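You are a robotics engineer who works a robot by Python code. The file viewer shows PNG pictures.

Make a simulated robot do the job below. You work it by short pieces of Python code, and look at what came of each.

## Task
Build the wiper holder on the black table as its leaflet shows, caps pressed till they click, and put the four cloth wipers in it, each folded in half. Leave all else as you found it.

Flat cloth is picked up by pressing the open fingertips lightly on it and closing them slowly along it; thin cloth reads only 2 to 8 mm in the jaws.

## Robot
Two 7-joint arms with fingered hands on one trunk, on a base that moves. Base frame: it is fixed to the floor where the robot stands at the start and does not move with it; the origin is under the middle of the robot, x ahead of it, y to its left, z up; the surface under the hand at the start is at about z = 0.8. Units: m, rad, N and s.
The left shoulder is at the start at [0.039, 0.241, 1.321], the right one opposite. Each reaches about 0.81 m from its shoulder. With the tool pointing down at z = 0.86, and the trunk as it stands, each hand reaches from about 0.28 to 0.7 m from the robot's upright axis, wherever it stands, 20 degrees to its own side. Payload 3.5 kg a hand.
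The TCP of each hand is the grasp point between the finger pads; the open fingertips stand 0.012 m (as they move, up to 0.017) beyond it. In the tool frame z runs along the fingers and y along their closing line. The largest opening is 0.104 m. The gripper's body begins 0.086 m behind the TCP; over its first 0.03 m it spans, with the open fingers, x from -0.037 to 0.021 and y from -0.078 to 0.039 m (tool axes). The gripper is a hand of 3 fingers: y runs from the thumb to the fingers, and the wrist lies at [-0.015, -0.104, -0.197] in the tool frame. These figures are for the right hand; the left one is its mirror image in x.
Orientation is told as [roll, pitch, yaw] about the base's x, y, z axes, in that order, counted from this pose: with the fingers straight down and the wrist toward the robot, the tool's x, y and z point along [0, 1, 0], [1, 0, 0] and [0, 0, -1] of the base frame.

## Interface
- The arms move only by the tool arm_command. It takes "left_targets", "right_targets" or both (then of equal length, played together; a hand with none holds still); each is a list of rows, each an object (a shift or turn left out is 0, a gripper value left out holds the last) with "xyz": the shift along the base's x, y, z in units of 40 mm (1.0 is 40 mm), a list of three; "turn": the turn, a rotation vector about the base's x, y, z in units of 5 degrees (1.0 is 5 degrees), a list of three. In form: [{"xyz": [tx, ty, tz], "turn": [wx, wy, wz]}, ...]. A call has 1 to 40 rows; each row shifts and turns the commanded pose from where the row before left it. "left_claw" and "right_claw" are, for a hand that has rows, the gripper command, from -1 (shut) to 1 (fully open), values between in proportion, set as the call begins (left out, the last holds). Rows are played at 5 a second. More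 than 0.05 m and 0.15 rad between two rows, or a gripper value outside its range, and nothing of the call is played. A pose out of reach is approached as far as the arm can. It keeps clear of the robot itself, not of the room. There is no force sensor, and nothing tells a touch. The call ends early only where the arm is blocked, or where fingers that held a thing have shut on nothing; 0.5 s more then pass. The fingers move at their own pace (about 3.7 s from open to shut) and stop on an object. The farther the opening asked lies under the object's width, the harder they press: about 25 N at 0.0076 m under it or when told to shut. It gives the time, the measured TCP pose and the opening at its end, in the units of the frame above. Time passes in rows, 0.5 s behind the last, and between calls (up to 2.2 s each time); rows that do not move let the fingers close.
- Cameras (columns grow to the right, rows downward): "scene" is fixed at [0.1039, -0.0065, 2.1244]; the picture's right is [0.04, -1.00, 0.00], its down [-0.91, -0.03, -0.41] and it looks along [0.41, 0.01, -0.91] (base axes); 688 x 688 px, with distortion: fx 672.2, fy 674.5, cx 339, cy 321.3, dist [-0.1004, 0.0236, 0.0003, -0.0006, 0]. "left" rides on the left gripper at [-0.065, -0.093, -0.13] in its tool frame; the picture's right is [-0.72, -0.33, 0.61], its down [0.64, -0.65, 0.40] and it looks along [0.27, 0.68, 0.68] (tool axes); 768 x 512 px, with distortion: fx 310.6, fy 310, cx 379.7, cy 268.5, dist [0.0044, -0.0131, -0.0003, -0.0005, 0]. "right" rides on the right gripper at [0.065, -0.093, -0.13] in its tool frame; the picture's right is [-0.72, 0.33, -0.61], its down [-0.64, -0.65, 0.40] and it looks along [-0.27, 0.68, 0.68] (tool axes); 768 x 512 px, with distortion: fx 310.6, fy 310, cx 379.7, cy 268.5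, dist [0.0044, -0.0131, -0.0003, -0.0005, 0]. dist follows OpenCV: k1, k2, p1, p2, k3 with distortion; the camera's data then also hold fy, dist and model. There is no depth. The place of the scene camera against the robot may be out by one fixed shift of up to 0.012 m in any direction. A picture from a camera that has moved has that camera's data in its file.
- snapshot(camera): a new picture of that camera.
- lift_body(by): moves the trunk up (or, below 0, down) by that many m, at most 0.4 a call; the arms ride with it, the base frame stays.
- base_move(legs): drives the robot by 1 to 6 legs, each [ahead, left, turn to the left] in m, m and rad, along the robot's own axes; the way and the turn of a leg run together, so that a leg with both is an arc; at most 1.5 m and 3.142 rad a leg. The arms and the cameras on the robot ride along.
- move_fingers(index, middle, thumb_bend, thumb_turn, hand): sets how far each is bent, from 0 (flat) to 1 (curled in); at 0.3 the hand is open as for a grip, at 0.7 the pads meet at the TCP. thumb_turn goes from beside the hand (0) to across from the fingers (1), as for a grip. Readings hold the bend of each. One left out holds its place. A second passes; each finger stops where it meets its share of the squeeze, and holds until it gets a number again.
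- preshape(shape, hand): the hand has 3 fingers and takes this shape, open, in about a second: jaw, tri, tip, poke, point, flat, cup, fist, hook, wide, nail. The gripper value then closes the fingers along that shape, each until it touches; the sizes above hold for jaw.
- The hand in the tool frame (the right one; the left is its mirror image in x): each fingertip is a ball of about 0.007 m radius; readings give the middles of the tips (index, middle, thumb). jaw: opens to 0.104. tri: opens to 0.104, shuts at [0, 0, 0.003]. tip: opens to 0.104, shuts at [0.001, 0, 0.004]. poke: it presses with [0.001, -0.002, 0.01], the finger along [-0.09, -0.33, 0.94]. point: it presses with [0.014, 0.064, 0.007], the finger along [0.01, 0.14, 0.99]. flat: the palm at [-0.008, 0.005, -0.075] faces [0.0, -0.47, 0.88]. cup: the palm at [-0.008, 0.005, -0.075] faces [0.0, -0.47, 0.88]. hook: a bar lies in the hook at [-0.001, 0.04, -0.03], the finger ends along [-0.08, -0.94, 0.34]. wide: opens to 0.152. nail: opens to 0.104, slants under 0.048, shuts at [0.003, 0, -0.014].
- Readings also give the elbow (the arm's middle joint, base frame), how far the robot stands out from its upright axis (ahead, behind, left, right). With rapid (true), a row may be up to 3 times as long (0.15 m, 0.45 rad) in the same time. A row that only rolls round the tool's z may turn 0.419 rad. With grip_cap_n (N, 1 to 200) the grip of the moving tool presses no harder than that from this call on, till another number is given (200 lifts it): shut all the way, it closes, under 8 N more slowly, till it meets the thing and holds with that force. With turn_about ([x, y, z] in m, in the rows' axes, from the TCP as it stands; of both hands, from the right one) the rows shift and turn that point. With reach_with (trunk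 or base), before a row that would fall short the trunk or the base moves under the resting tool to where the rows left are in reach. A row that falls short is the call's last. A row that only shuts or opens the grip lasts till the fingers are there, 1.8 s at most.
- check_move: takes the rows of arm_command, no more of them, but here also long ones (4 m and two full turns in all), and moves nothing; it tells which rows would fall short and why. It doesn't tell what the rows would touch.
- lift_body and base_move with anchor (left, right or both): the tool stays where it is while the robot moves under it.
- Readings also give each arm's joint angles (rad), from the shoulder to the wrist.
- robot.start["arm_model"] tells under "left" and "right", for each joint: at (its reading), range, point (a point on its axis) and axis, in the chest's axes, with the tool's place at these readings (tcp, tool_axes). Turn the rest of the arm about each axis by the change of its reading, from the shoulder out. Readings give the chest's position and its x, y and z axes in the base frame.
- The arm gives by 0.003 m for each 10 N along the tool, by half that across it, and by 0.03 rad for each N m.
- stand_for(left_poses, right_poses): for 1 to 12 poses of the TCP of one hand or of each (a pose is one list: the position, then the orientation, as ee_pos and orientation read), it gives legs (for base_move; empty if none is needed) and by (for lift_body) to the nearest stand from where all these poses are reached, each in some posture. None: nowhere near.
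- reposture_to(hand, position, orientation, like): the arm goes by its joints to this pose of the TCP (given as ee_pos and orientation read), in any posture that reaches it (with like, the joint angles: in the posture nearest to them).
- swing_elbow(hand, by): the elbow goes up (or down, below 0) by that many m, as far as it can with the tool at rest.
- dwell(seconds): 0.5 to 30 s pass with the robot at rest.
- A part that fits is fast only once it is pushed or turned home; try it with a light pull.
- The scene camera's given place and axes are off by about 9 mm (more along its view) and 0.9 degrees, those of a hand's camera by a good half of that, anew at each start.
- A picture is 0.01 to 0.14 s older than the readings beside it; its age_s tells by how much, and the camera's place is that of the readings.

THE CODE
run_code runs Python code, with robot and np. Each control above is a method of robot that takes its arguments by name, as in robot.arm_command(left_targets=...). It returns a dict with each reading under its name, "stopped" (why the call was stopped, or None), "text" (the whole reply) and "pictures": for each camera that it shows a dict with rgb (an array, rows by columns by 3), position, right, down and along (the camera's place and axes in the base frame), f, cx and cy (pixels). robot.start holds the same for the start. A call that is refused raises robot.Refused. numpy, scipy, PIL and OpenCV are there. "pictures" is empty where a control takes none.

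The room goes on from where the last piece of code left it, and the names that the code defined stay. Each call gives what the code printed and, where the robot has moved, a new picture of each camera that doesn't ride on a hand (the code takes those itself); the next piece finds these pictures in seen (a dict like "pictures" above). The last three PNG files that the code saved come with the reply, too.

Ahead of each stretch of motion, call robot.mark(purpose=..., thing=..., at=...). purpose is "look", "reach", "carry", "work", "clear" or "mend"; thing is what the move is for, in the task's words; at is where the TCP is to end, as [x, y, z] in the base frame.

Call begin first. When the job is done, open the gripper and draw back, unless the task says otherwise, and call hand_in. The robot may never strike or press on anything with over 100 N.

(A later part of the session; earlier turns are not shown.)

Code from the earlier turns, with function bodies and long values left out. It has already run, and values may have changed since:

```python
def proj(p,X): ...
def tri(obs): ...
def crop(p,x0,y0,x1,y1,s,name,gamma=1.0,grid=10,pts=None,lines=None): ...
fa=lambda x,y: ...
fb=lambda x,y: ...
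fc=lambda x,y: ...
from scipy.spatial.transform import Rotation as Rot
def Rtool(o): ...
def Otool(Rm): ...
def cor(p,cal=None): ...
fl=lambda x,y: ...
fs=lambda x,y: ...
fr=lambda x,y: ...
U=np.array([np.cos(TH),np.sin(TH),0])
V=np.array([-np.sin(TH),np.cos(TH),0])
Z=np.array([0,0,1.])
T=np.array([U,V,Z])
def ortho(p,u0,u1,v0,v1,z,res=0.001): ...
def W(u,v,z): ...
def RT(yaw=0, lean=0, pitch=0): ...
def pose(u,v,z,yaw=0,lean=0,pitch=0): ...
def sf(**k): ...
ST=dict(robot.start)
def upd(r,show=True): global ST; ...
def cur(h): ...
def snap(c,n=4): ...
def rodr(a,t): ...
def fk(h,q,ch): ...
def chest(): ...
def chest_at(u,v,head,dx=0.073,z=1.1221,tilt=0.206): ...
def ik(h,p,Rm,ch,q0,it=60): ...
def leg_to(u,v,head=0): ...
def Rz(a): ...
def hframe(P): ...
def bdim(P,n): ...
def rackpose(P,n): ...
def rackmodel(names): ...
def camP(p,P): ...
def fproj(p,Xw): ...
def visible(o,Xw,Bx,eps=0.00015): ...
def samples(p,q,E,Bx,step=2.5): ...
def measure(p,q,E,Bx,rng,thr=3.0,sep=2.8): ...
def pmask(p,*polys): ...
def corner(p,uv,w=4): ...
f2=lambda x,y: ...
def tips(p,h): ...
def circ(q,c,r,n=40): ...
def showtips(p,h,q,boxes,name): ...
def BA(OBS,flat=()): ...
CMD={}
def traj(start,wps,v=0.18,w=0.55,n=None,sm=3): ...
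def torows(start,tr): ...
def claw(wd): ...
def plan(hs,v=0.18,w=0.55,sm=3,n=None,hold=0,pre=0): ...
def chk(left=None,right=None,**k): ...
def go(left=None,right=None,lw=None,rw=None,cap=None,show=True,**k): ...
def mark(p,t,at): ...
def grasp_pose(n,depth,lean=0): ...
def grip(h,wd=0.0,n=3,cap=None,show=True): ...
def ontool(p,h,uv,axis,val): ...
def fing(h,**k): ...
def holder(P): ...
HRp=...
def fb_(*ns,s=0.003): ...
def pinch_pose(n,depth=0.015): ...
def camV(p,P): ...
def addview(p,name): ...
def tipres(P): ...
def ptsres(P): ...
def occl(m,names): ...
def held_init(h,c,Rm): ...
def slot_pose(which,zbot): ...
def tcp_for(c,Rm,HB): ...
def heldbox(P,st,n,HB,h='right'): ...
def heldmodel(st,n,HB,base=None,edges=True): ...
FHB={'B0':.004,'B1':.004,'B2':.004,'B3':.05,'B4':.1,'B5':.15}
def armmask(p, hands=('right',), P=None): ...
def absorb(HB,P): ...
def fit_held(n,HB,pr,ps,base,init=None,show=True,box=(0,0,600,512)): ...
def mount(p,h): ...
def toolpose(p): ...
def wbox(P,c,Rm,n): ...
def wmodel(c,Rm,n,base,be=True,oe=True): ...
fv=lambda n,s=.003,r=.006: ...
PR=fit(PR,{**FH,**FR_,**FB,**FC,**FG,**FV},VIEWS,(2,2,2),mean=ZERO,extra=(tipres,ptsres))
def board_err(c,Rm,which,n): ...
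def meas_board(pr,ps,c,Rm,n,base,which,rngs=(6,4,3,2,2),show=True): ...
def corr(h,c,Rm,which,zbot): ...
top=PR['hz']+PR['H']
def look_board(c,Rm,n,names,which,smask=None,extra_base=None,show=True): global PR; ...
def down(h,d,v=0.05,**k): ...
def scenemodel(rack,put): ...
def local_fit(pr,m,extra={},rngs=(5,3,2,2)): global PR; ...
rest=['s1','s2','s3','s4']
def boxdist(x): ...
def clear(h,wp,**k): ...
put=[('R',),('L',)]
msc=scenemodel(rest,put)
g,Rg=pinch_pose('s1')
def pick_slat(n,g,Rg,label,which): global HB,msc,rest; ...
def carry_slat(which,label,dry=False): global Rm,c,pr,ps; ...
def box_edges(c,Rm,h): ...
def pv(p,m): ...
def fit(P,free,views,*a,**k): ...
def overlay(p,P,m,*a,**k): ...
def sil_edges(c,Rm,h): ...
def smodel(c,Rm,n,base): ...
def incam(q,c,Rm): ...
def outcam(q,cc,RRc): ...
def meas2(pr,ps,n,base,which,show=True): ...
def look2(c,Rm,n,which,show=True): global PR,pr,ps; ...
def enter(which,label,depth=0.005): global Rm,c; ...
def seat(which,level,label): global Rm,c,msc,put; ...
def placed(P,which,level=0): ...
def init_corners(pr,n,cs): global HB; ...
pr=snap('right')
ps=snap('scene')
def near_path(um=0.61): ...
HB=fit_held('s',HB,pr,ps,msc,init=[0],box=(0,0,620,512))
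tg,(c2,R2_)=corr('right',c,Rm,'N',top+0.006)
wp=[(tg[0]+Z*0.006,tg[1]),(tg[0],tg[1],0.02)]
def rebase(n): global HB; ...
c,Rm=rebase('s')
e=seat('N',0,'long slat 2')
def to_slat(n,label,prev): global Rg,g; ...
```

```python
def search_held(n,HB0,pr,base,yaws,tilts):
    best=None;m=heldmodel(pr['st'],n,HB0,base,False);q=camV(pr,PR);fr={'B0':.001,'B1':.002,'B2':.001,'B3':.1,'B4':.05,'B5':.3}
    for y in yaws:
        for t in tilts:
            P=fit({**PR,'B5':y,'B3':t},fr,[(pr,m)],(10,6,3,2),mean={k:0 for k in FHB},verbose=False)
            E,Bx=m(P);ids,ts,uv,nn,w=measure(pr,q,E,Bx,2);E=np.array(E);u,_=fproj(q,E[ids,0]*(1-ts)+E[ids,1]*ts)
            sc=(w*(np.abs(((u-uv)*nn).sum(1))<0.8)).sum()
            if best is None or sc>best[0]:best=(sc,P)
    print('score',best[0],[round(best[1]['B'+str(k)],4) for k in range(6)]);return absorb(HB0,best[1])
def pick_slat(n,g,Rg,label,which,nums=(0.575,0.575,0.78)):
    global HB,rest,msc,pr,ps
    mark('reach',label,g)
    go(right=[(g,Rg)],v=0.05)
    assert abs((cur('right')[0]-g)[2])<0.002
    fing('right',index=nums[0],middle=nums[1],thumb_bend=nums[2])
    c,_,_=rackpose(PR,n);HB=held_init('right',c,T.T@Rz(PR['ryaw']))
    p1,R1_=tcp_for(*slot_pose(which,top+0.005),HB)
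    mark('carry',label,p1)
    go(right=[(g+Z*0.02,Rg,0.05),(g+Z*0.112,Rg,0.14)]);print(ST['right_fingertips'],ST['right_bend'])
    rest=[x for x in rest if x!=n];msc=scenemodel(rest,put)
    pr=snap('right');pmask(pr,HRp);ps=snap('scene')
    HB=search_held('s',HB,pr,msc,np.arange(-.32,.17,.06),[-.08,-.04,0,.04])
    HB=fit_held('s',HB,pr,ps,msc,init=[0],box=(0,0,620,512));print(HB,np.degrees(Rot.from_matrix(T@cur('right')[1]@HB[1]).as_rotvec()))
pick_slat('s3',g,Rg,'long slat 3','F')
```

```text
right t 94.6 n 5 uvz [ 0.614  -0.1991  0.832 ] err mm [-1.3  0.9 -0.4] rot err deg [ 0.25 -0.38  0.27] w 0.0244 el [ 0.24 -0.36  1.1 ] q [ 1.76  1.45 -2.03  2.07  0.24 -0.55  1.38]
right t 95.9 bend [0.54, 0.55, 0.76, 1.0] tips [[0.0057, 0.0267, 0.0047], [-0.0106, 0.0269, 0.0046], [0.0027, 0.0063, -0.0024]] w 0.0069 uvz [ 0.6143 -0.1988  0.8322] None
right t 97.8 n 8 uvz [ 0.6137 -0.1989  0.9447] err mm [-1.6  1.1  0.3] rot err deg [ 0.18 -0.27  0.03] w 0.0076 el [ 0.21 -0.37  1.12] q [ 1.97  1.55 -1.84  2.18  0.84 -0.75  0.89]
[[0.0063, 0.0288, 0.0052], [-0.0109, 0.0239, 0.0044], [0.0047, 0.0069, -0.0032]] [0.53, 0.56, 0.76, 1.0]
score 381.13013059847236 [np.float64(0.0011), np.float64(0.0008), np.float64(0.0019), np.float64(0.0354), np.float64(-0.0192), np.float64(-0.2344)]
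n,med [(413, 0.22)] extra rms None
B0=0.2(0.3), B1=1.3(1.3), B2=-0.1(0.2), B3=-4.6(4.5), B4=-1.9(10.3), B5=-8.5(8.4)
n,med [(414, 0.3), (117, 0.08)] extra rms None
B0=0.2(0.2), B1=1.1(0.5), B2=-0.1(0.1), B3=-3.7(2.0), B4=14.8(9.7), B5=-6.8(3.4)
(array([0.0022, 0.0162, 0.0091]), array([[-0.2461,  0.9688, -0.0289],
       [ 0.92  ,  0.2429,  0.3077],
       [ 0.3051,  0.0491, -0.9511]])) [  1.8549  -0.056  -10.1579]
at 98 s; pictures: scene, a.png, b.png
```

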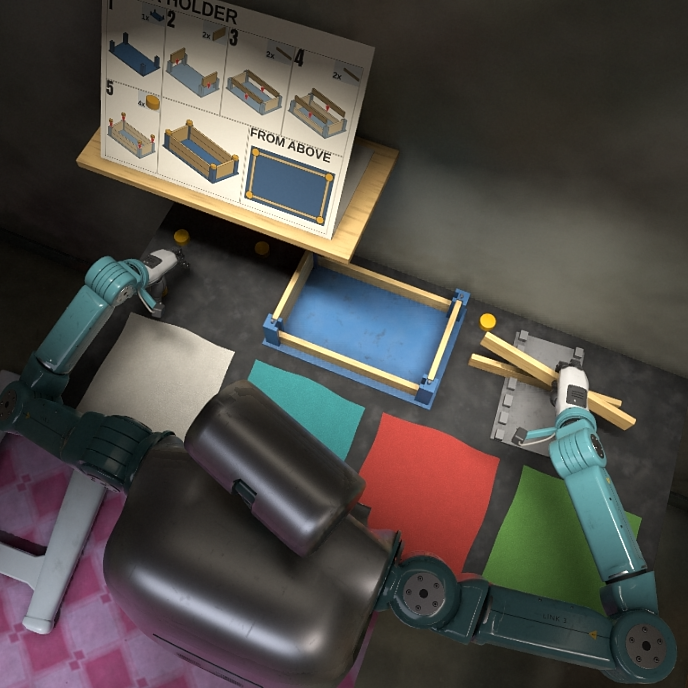

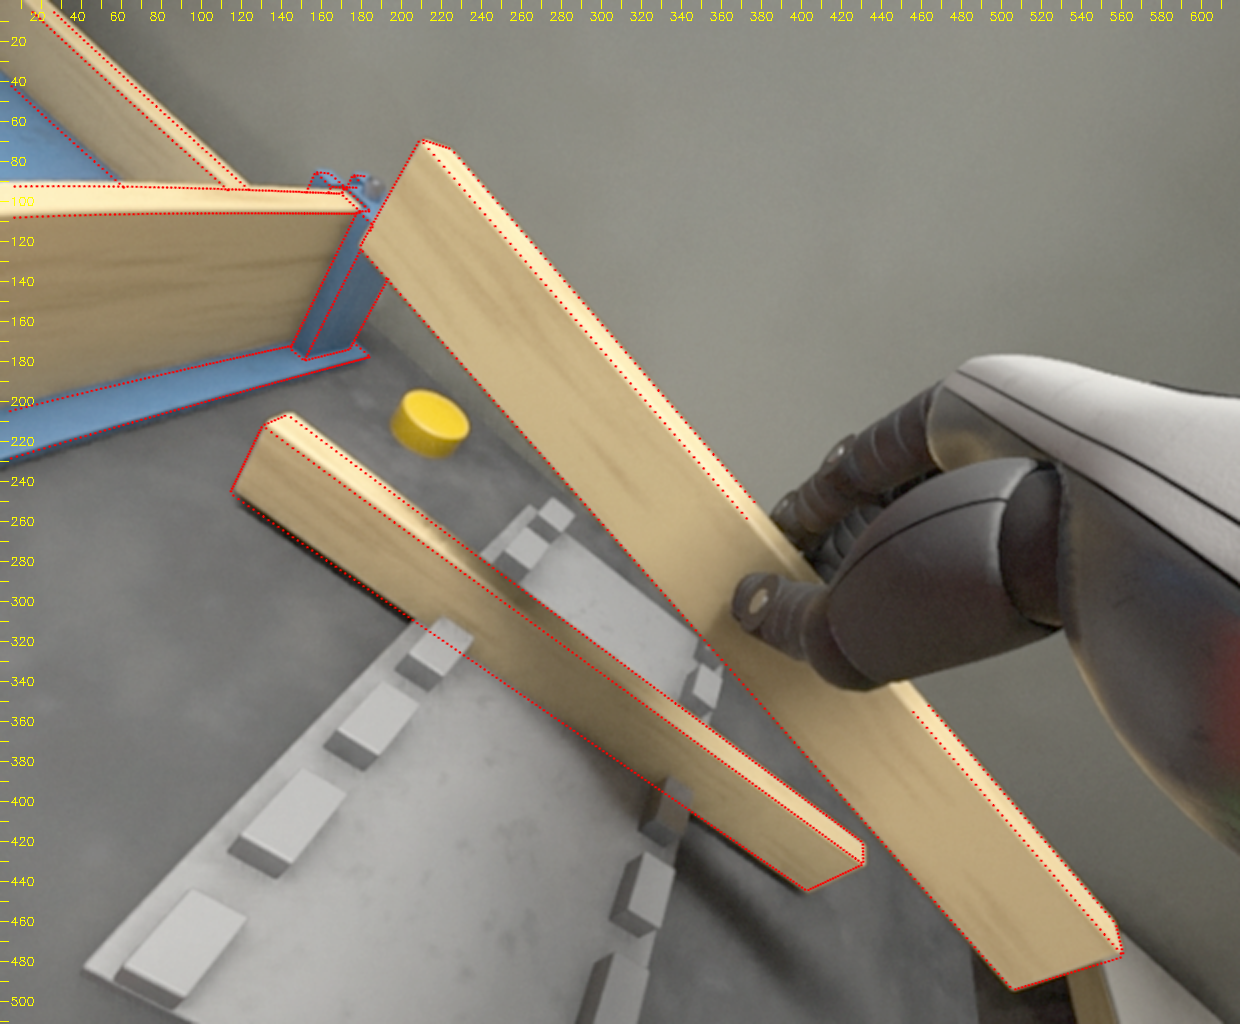

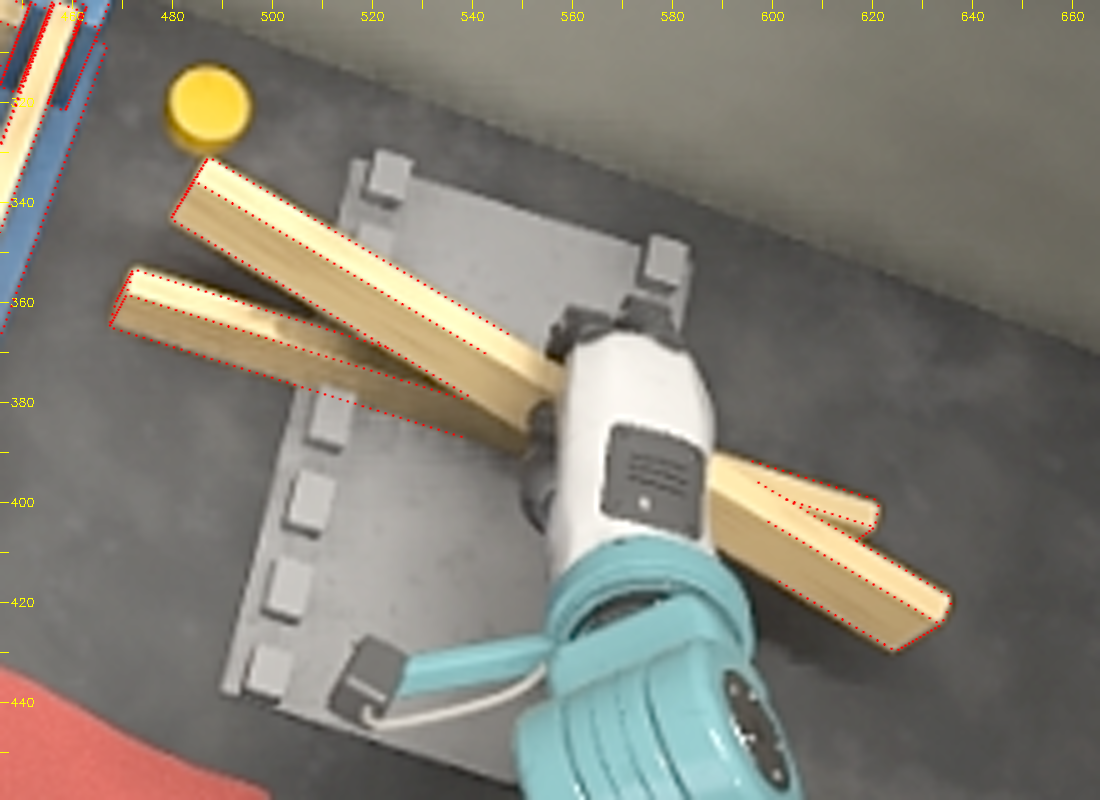

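```python
p1,R1_=tcp_for(*slot_pose('F',top+0.007),HB)
wp=[(p1+Z*0.022-U*0.012-V*0.02,R1_),(p1+Z*0.012,R1_,0.06),(p1,R1_,0.04)]
clear('right',wp,v=0.15,sm=4)
st,tr,a=plan({'right':wp+[(p1-Z*0.05,R1_)]},v=0.15,sm=4);tx=robot.check_move(**a)['text'];assert tx.startswith('every'),tx
mark('carry','long slat 3',p1)
go(right=wp,v=0.15,sm=4);print(ST['right_fingertips'])
c,Rm,_=heldbox(PR,ST,'s',HB)
c,Rm=look2(c,Rm,'s','F')
```

```text
right shelf clearance 0.061 at 16 wall 0.028 ik 0.0001 wrist end [0.5856 0.1337 1.0734] q [ 1.81  0.27 -1.76  1.55  0.64 -1.03  1.38]
right t 102.2 n 20 uvz [0.738  0.1845 0.9168] err mm [-0.1  0.8 -0.7] rot err deg [-0.04  0.03 -0.02] w 0.0076 el [ 0.48 -0.12  1.12] q [ 1.8   0.26 -1.75  1.55  0.64 -1.04  1.37]
[[0.0063, 0.0288, 0.0052], [-0.0109, 0.0239, 0.0044], [0.0047, 0.0069, -0.0032]]
n,med [(733, 0.46)] extra rms None
V27x0=-0.0(0.4), V27x1=0.6(0.7), V27x2=-0.8(0.3), V27x3=1.4(1.6), V27x4=2.3(2.0), V27x5=2.7(1.7)
hand+prior bottom ends [across, along, above top] mm [array([-0.3 ,  1.8 ,  4.65]), array([-1.52,  1.8 ,  5.46])] rot deg (about across, along, z) [-0.15  1.5  -0.23]
joint free bottom ends [across, along, above top] mm [array([0.39, 2.42, 4.22]), array([-2.31,  2.43,  5.75])] rot deg (about across, along, z) [-0.27  1.9  -0.5 ]
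n,med [(306, 0.22), (69, 0.12)] extra rms None
B0=0.1(0.1), B1=0.1(0.4), B2=-0.0(0.1), B3=-2.9(1.7), B4=20.8(9.2), B5=-7.9(2.9)
joint+prior bottom ends [across, along, above top] mm [array([-0.03,  1.98,  4.54]), array([-1.75,  1.99,  5.53])] rot deg (about across, along, z) [-0.18  1.37 -0.32]
at 102 s; pictures: scene, a.png, b.png
```

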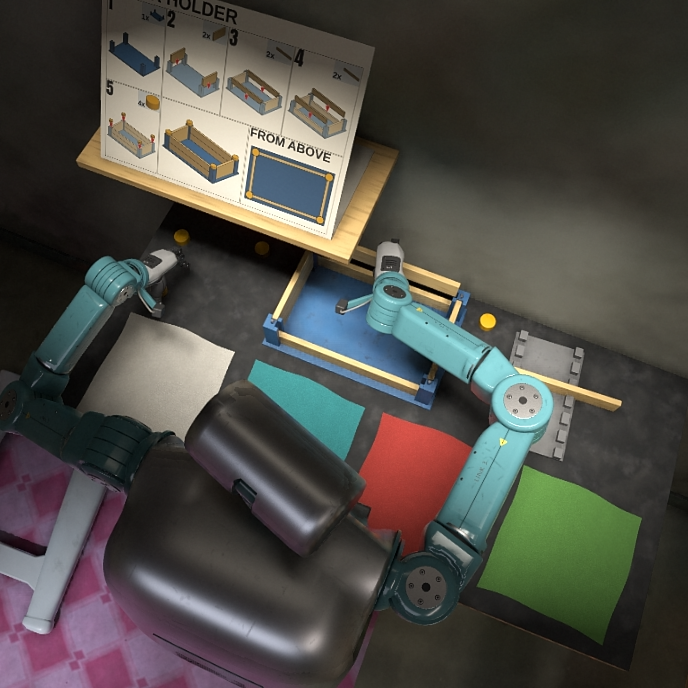

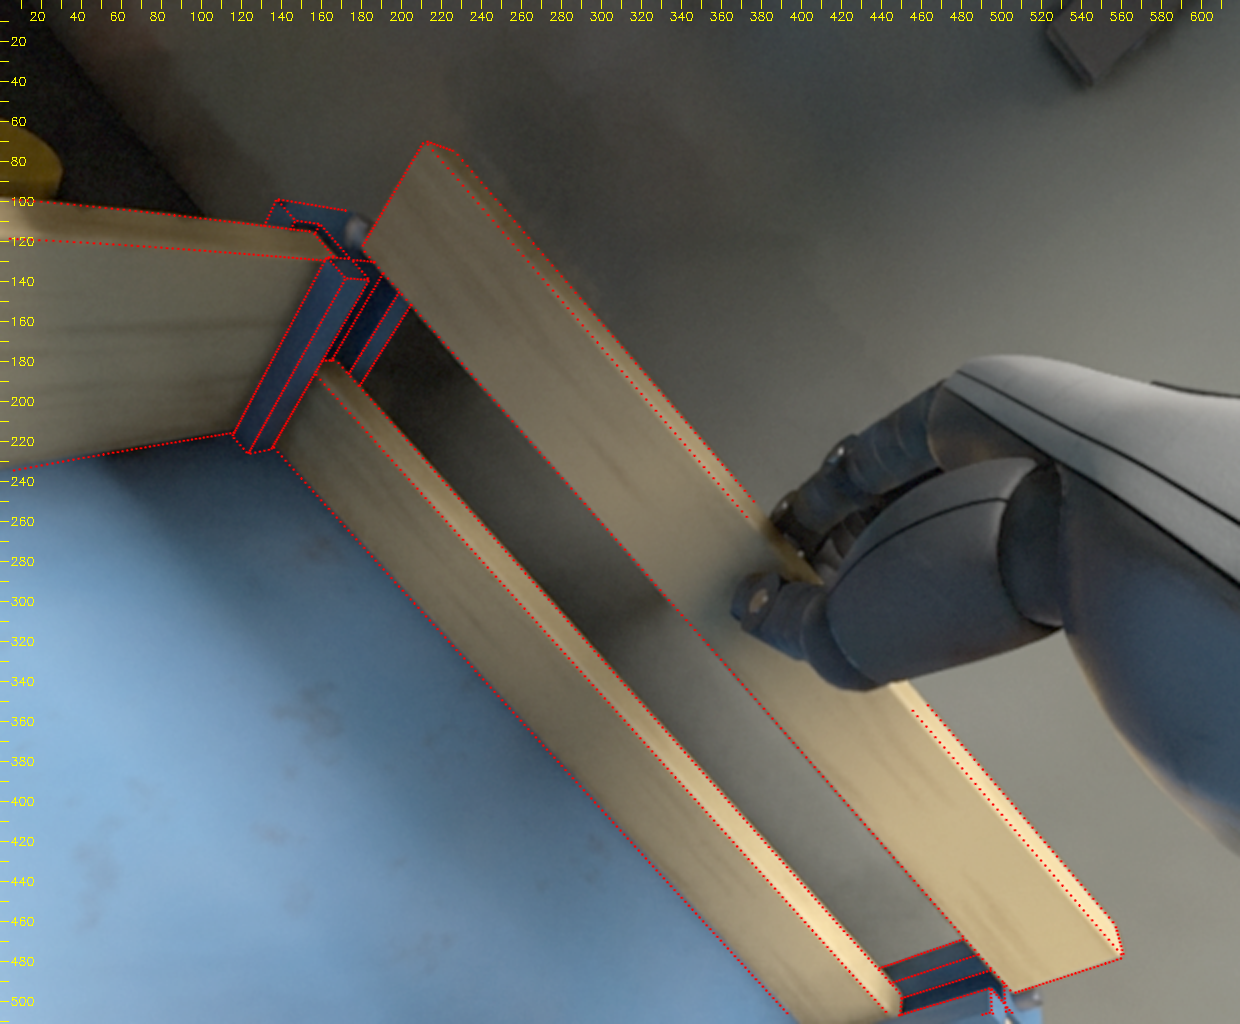

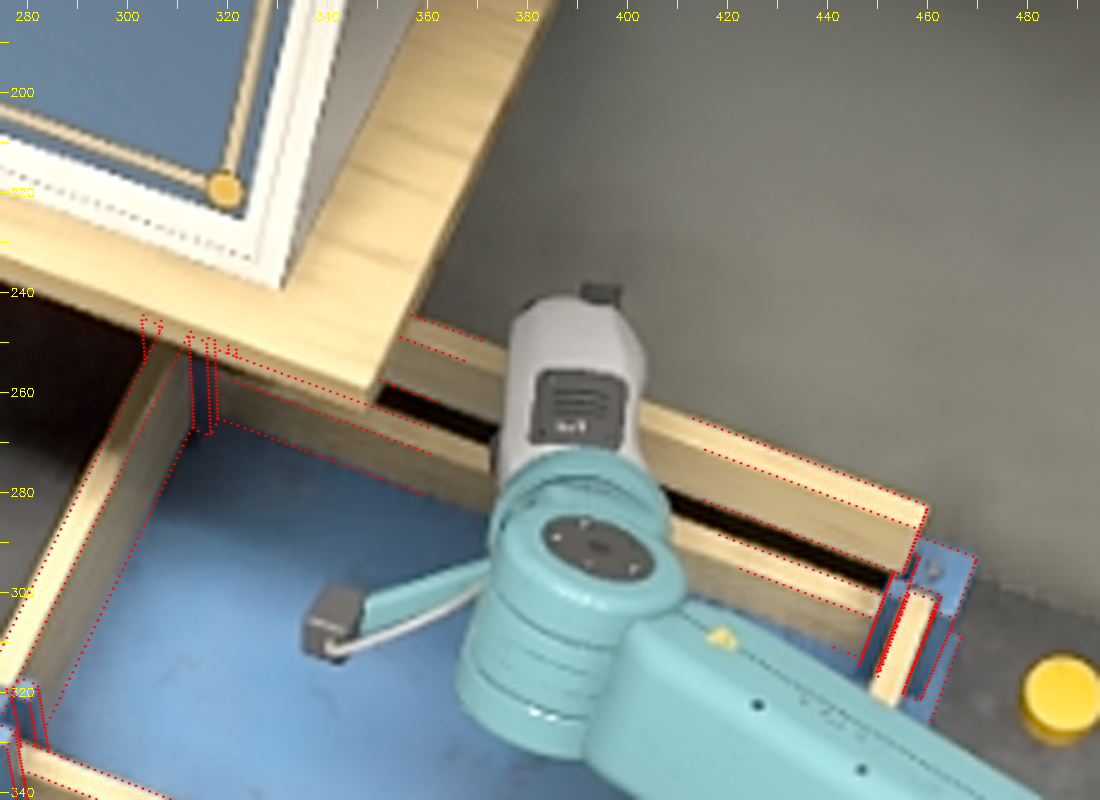

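```python
enter('F','long slat 3',0.004)
```

```text
right t 104.1 n 8 uvz [0.7382 0.1825 0.9076] err mm [-0.2  1.1 -0.4] rot err deg [ 0.33 -0.04  0.18] w 0.0076 el [ 0.48 -0.12  1.11] q [ 1.78  0.28 -1.76  1.57  0.57 -1.03  1.4 ]
[[0.0063, 0.0288, 0.0052], [-0.0109, 0.0239, 0.0044], [0.0047, 0.0069, -0.0032]]
n,med [(725, 0.41)] extra rms None
V28x0=0.3(0.4), V28x1=0.1(0.7), V28x2=-0.5(0.3), V28x3=1.8(1.5), V28x4=2.0(2.0), V28x5=2.1(1.8)
hand+prior bottom ends [across, along, above top] mm [array([-0.42, -0.2 , -2.07]), array([ 1.02, -0.19, -4.57])] rot deg (about across, along, z) [0.46 0.14 0.26]
joint free bottom ends [across, along, above top] mm [array([ 0.13,  0.34, -2.4 ]), array([ 0.26,  0.35, -4.34])] rot deg (about across, along, z) [0.35 0.59 0.03]
n,med [(301, 0.18), (71, 0.13)] extra rms None
B0=0.1(0.1), B1=0.1(0.4), B2=-0.0(0.1), B3=-2.6(1.5), B4=22.7(9.1), B5=-7.7(2.8)
joint+prior bottom ends [across, along, above top] mm [array([-0.18, -0.02, -2.18]), array([ 0.8 , -0.01, -4.51])] rot deg (about across, along, z) [0.43 0.02 0.18]
at 104 s; pictures: scene, a.png, b.png
```

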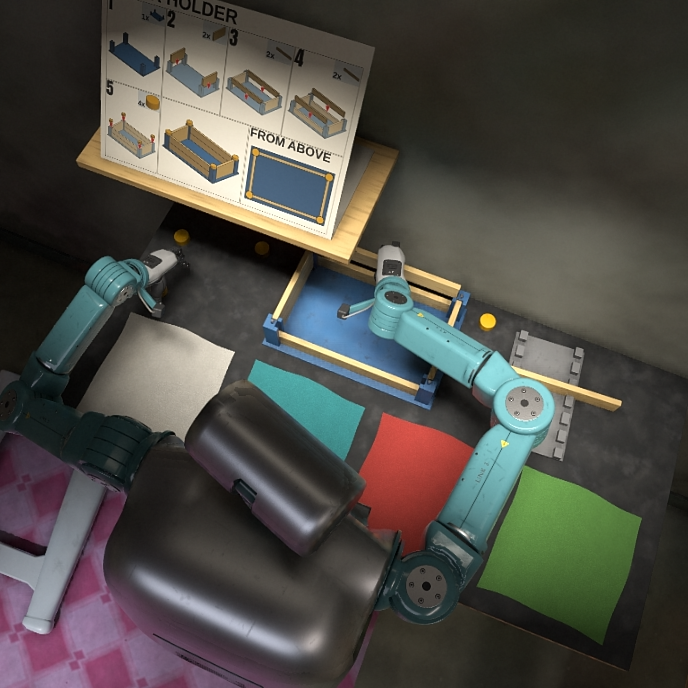

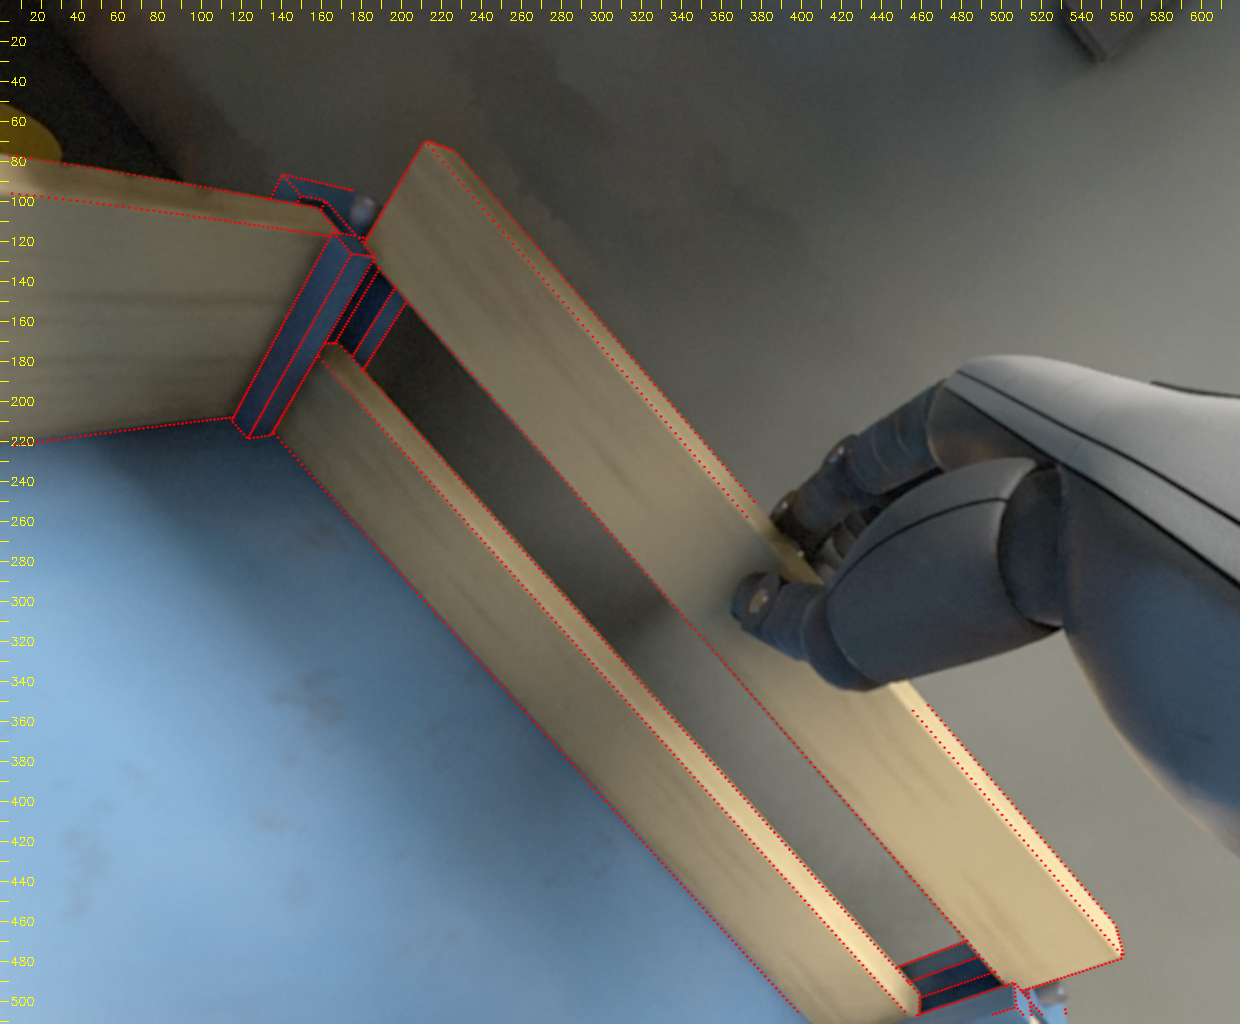

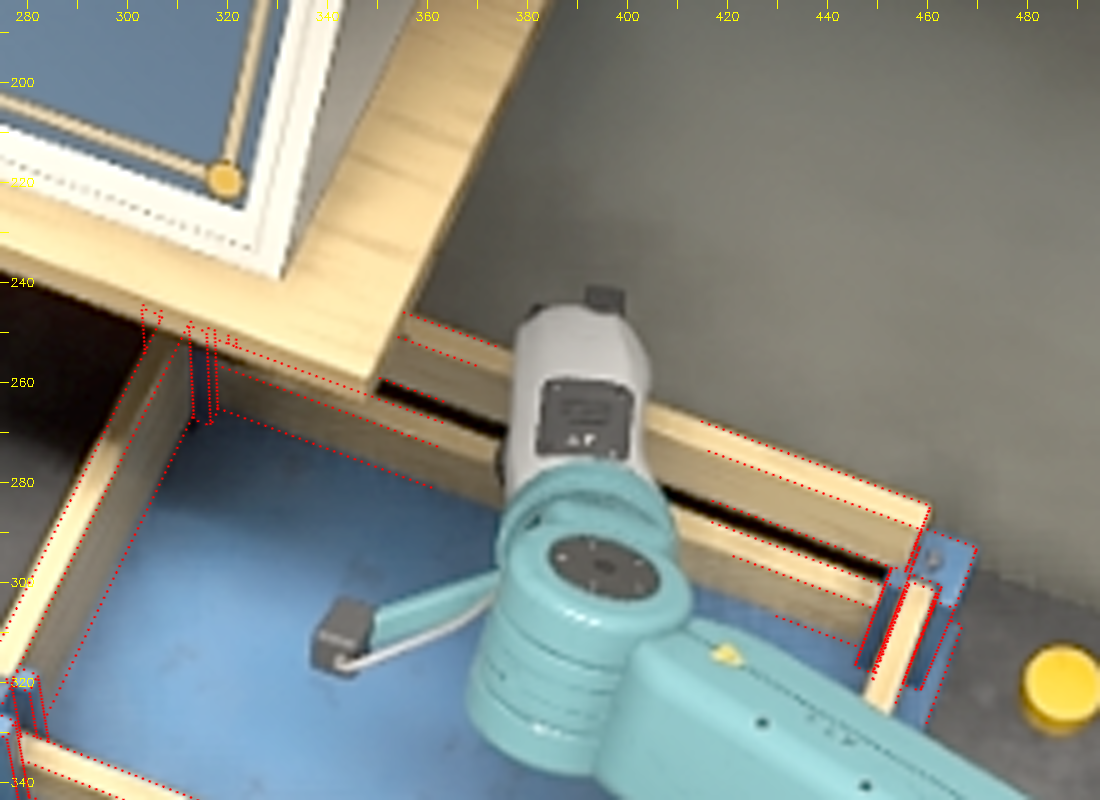

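```python
e=seat('F',1,'long slat 3');print(e)
```

```text
right t 105.6 n 6 uvz [0.7377 0.1829 0.8701] err mm [-0.5  1.3  0.4] rot err deg [ 0.35 -0.1   0.18] w 0.0076 el [ 0.48 -0.12  1.09] q [ 1.7   0.26 -1.79  1.53  0.48 -0.99  1.45]
[[0.0063, 0.0288, 0.0052], [-0.0109, 0.0239, 0.0044], [0.0051, 0.0079, -0.0028]]
n,med [(676, 0.48)] extra rms None
V29x0=-0.3(0.3), V29x1=-0.2(0.6), V29x2=-0.9(0.3), V29x3=1.8(1.0), V29x4=-0.1(1.9), V29x5=3.7(1.9)
0.0003575288129257226
at 106 s; pictures: scene, b.png
```

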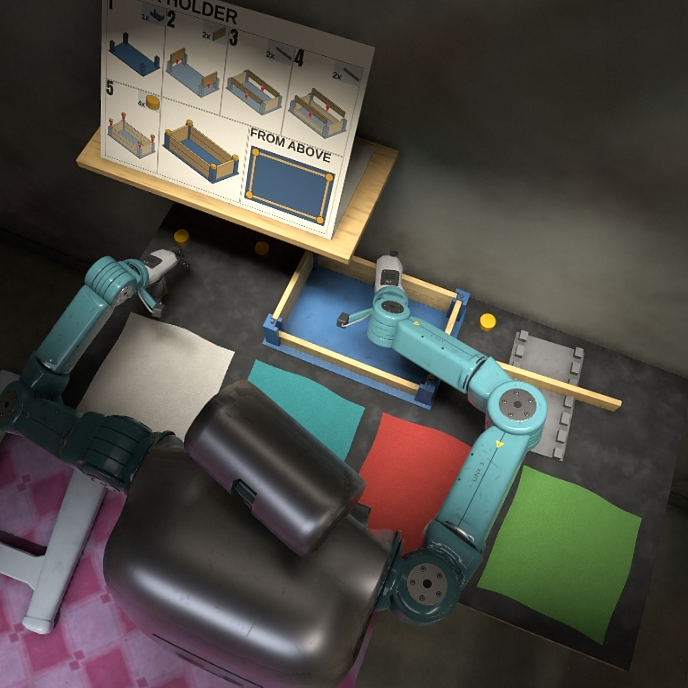

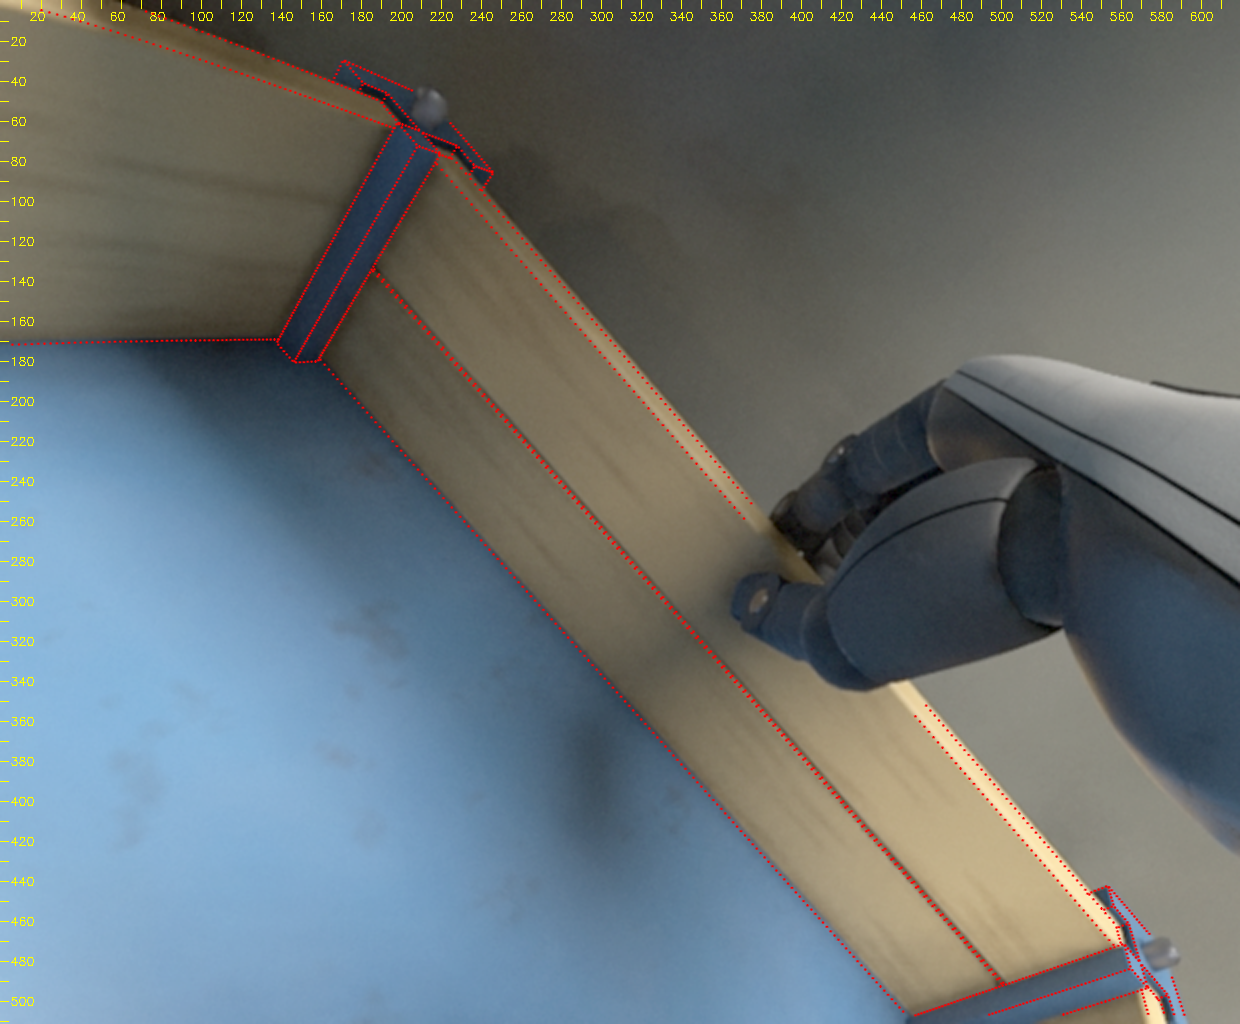

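```python
to_slat('s4','long slat 4','long slat 3')
pick_slat('s4',g,Rg,'long slat 4','N')
```

```text
right shelf clearance 0.091 at 2 wall 0.029 ik 0.0001 wrist end [ 0.4947 -0.2225  1.0107] q [ 1.75  1.36 -1.91  1.97  0.47 -0.57  1.21]
right t 106.7 bend [0.5, 0.5, 0.71, 1.0] tips [[0.0056, 0.0331, 0.0043], [-0.0107, 0.0329, 0.0041], [-0.002, -0.0052, 0.0023]] w 0.0244 uvz [0.7376 0.1828 0.8693] None
right t 110.6 n 17 uvz [ 0.6528 -0.1952  0.8541] err mm [-0.6  0.9 -1.2] rot err deg [ 0.03 -0.39 -0.03] w 0.0244 el [ 0.27 -0.36  1.11] q [ 1.72  1.36 -1.9   1.97  0.44 -0.57  1.24]
[[0.0056, 0.0331, 0.0043], [-0.0107, 0.0329, 0.0041], [-0.002, -0.0052, 0.0023]] [0.5, 0.5, 0.71, 1.0]
n,med [(618, 0.5)] extra rms None
V30x0=0.5(0.5), V30x1=-0.0(0.6), V30x2=-0.7(0.4), V30x3=-2.1(1.4), V30x4=-1.2(1.7), V30x5=2.3(1.6), s4du=0.5(0.4), s4dv=-0.9(0.2), s4roll=-17.4(9.1)
[ 0.6535 -0.197   0.8321] [ 0.6535 -0.196   0.8313]
right t 111.8 n 5 uvz [ 0.6531 -0.1957  0.8312] err mm [-1.1  1.3 -0.9] rot err deg [ 0.14 -0.38  0.01] w 0.0244 el [ 0.27 -0.35  1.1 ] q [ 1.64  1.33 -1.88  1.94  0.33 -0.54  1.33]
right t 113.0 bend [0.56, 0.56, 0.77, 1.0] tips [[0.0071, 0.0245, 0.0051], [-0.0114, 0.025, 0.0035], [0.002, 0.0054, -0.0013]] w 0.0069 uvz [ 0.6536 -0.1958  0.8311] None
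right t 115.1 n 8 uvz [ 0.6533 -0.1961  0.9436] err mm [-1.   0.9 -0.5] rot err deg [ 0.02 -0.28  0.09] w 0.0083 el [ 0.25 -0.36  1.12] q [ 1.9   1.42 -1.78  2.04  0.85 -0.72  0.9 ]
[[0.006, 0.0254, 0.0038], [-0.0115, 0.026, 0.005], [0.0011, 0.0049, -0.0017]] [0.55, 0.55, 0.77, 1.0]
score 367.90247427015413 [np.float64(-0.0005), np.float64(0.0008), np.float64(0.0006), np.float64(-0.001), np.float64(-0.0114), np.float64(0.0401)]
n,med [(403, 0.23)] extra rms None
B0=-0.2(0.5), B1=-0.3(0.9), B2=0.1(0.3), B3=1.0(3.8), B4=-6.3(10.1), B5=1.9(6.5)
n,med [(404, 0.22), (123, 0.12)] extra rms None
B0=-0.2(0.2), B1=-0.4(0.4), B2=0.1(0.2), B3=1.5(1.9), B4=10.2(8.9), B5=2.5(2.9)
(array([0.0003, 0.0142, 0.0084]), array([[ 0.0411,  0.9992, -0.0003],
       [ 0.9485, -0.0389,  0.3144],
       [ 0.3142, -0.0132, -0.9493]])) [0.0185 0.0495 6.5059]
at 115 s; pictures: scene, a.png, b.png
```

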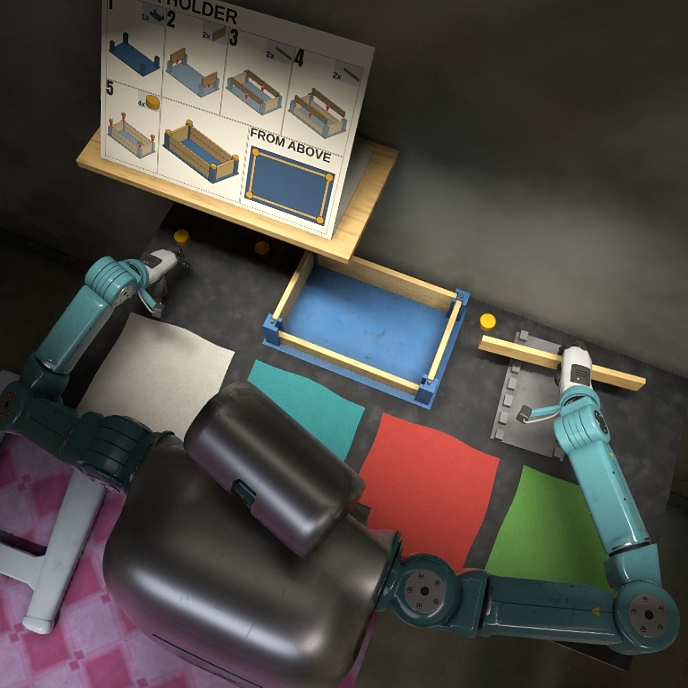

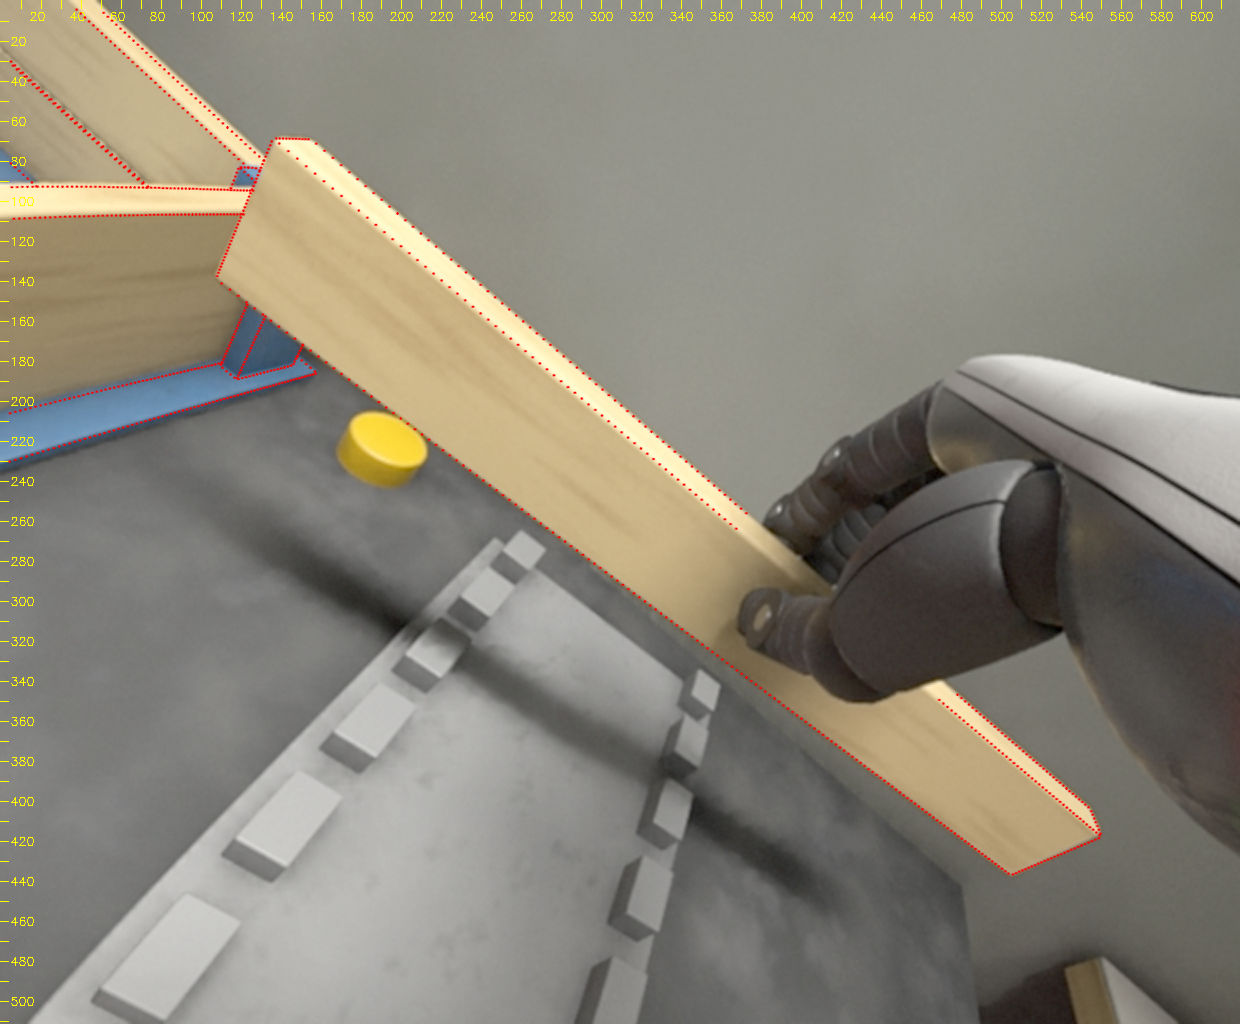

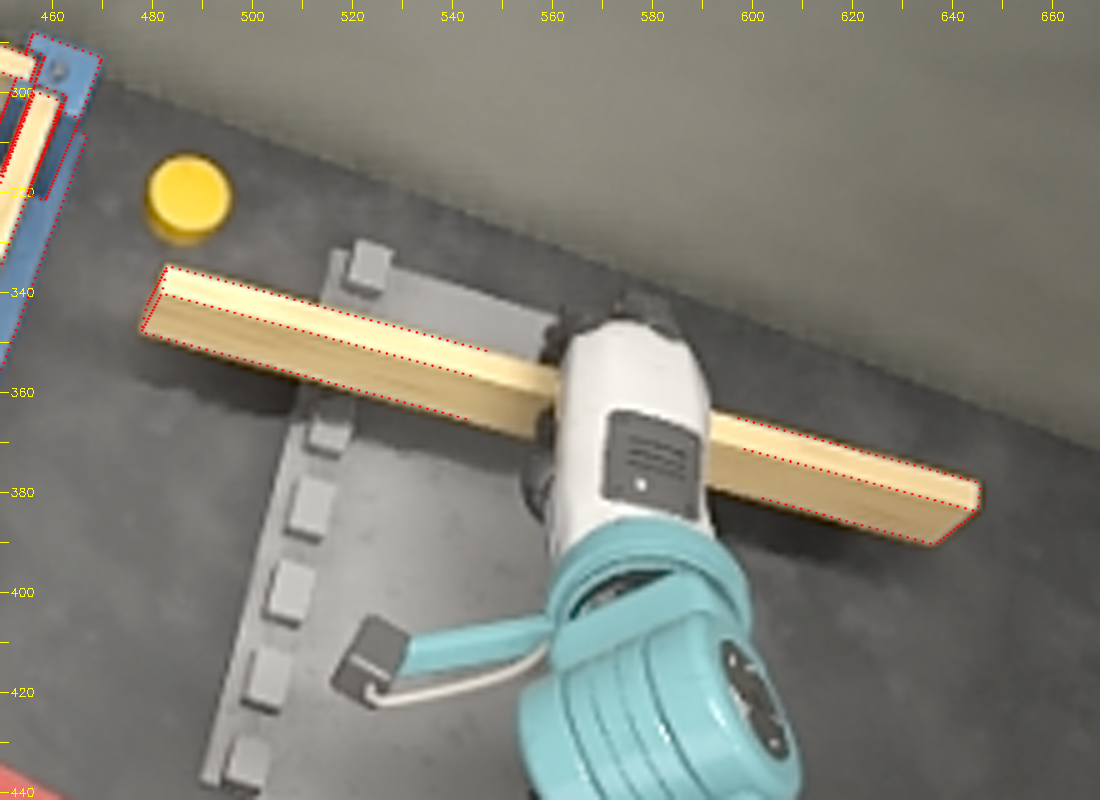

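```python
p1,R1_=tcp_for(*slot_pose('N',top+0.008),HB);t1=T@p1
wp=[(W(.615,-0.03,t1[2]+0.025),R1_),(W(.575,0.12,t1[2]+0.022),R1_),(p1+Z*0.016,R1_,0.1),(p1,R1_,0.04)]
st,tr,a=plan({'right':wp+[(p1-Z*0.05,R1_)]},v=0.15,sm=4);tx=robot.check_move(**a)['text'];assert tx.startswith('every'),tx
mark('carry','long slat 4',p1)
go(right=wp,v=0.15,sm=4);print(ST['right_fingertips'])
pr=snap('right');pmask(pr,HRp)
HB2=search_held('s',HB,pr,msc,np.arange(-.36,.13,.06),[-.04,0,.04])
if Rot.from_matrix(HB2[1].T@HB[1]).magnitude()>0.04: HB=HB2;print('moved')
c,Rm,_=heldbox(PR,ST,'s',HB)
c,Rm=look2(c,Rm,'s','N')
```

```text
right t 119.5 n 20 uvz [0.5374 0.1917 0.9168] err mm [-1.   1.6 -1.5] rot err deg [ 0.12 -0.18 -0.02] w 0.0076 el [ 0.48 -0.07  1.11] q [ 1.78  0.11 -1.75  2.18  0.62 -1.92  2.02]
[[0.0049, 0.0308, 0.0041], [-0.0115, 0.026, 0.005], [0.0035, 0.0089, -0.0032]]
score 344.79989193585396 [np.float64(0.0015), np.float64(-0.0034), np.float64(-0.0033), np.float64(-0.0076), np.float64(0.0081), np.float64(-0.2741)]
moved
n,med [(1124, 0.52)] extra rms None
V31x0=0.3(0.2), V31x1=1.7(0.3), V31x2=-0.1(0.2), V31x3=-1.3(0.8), V31x4=1.1(1.0), V31x5=0.1(0.8)
hand+prior bottom ends [across, along, above top] mm [array([42.26, -6.04,  1.99]), array([-42.37,   5.63,   4.39])] rot deg (about across, along, z) [ -0.17   2.01 -15.7 ]
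joint free bottom ends [across, along, above top] mm [array([45.93, -4.47,  0.29]), array([-44.32,   8.88,   5.66])] rot deg (about across, along, z) [ -0.51   3.32 -16.79]
n,med [(302, 0.32), (92, 0.57)] extra rms None
B0=0.6(0.1), B1=0.8(0.4), B2=-0.1(0.1), B3=-2.7(1.6), B4=32.2(10.0), B5=-5.6(2.9)
joint+prior bottom ends [across, along, above top] mm [array([43.48, -5.65,  1.55]), array([-42.89,   6.53,   4.74])] rot deg (about across, along, z) [ -0.28   2.18 -16.04]
at 120 s; pictures: scene, a.png, b.png
```

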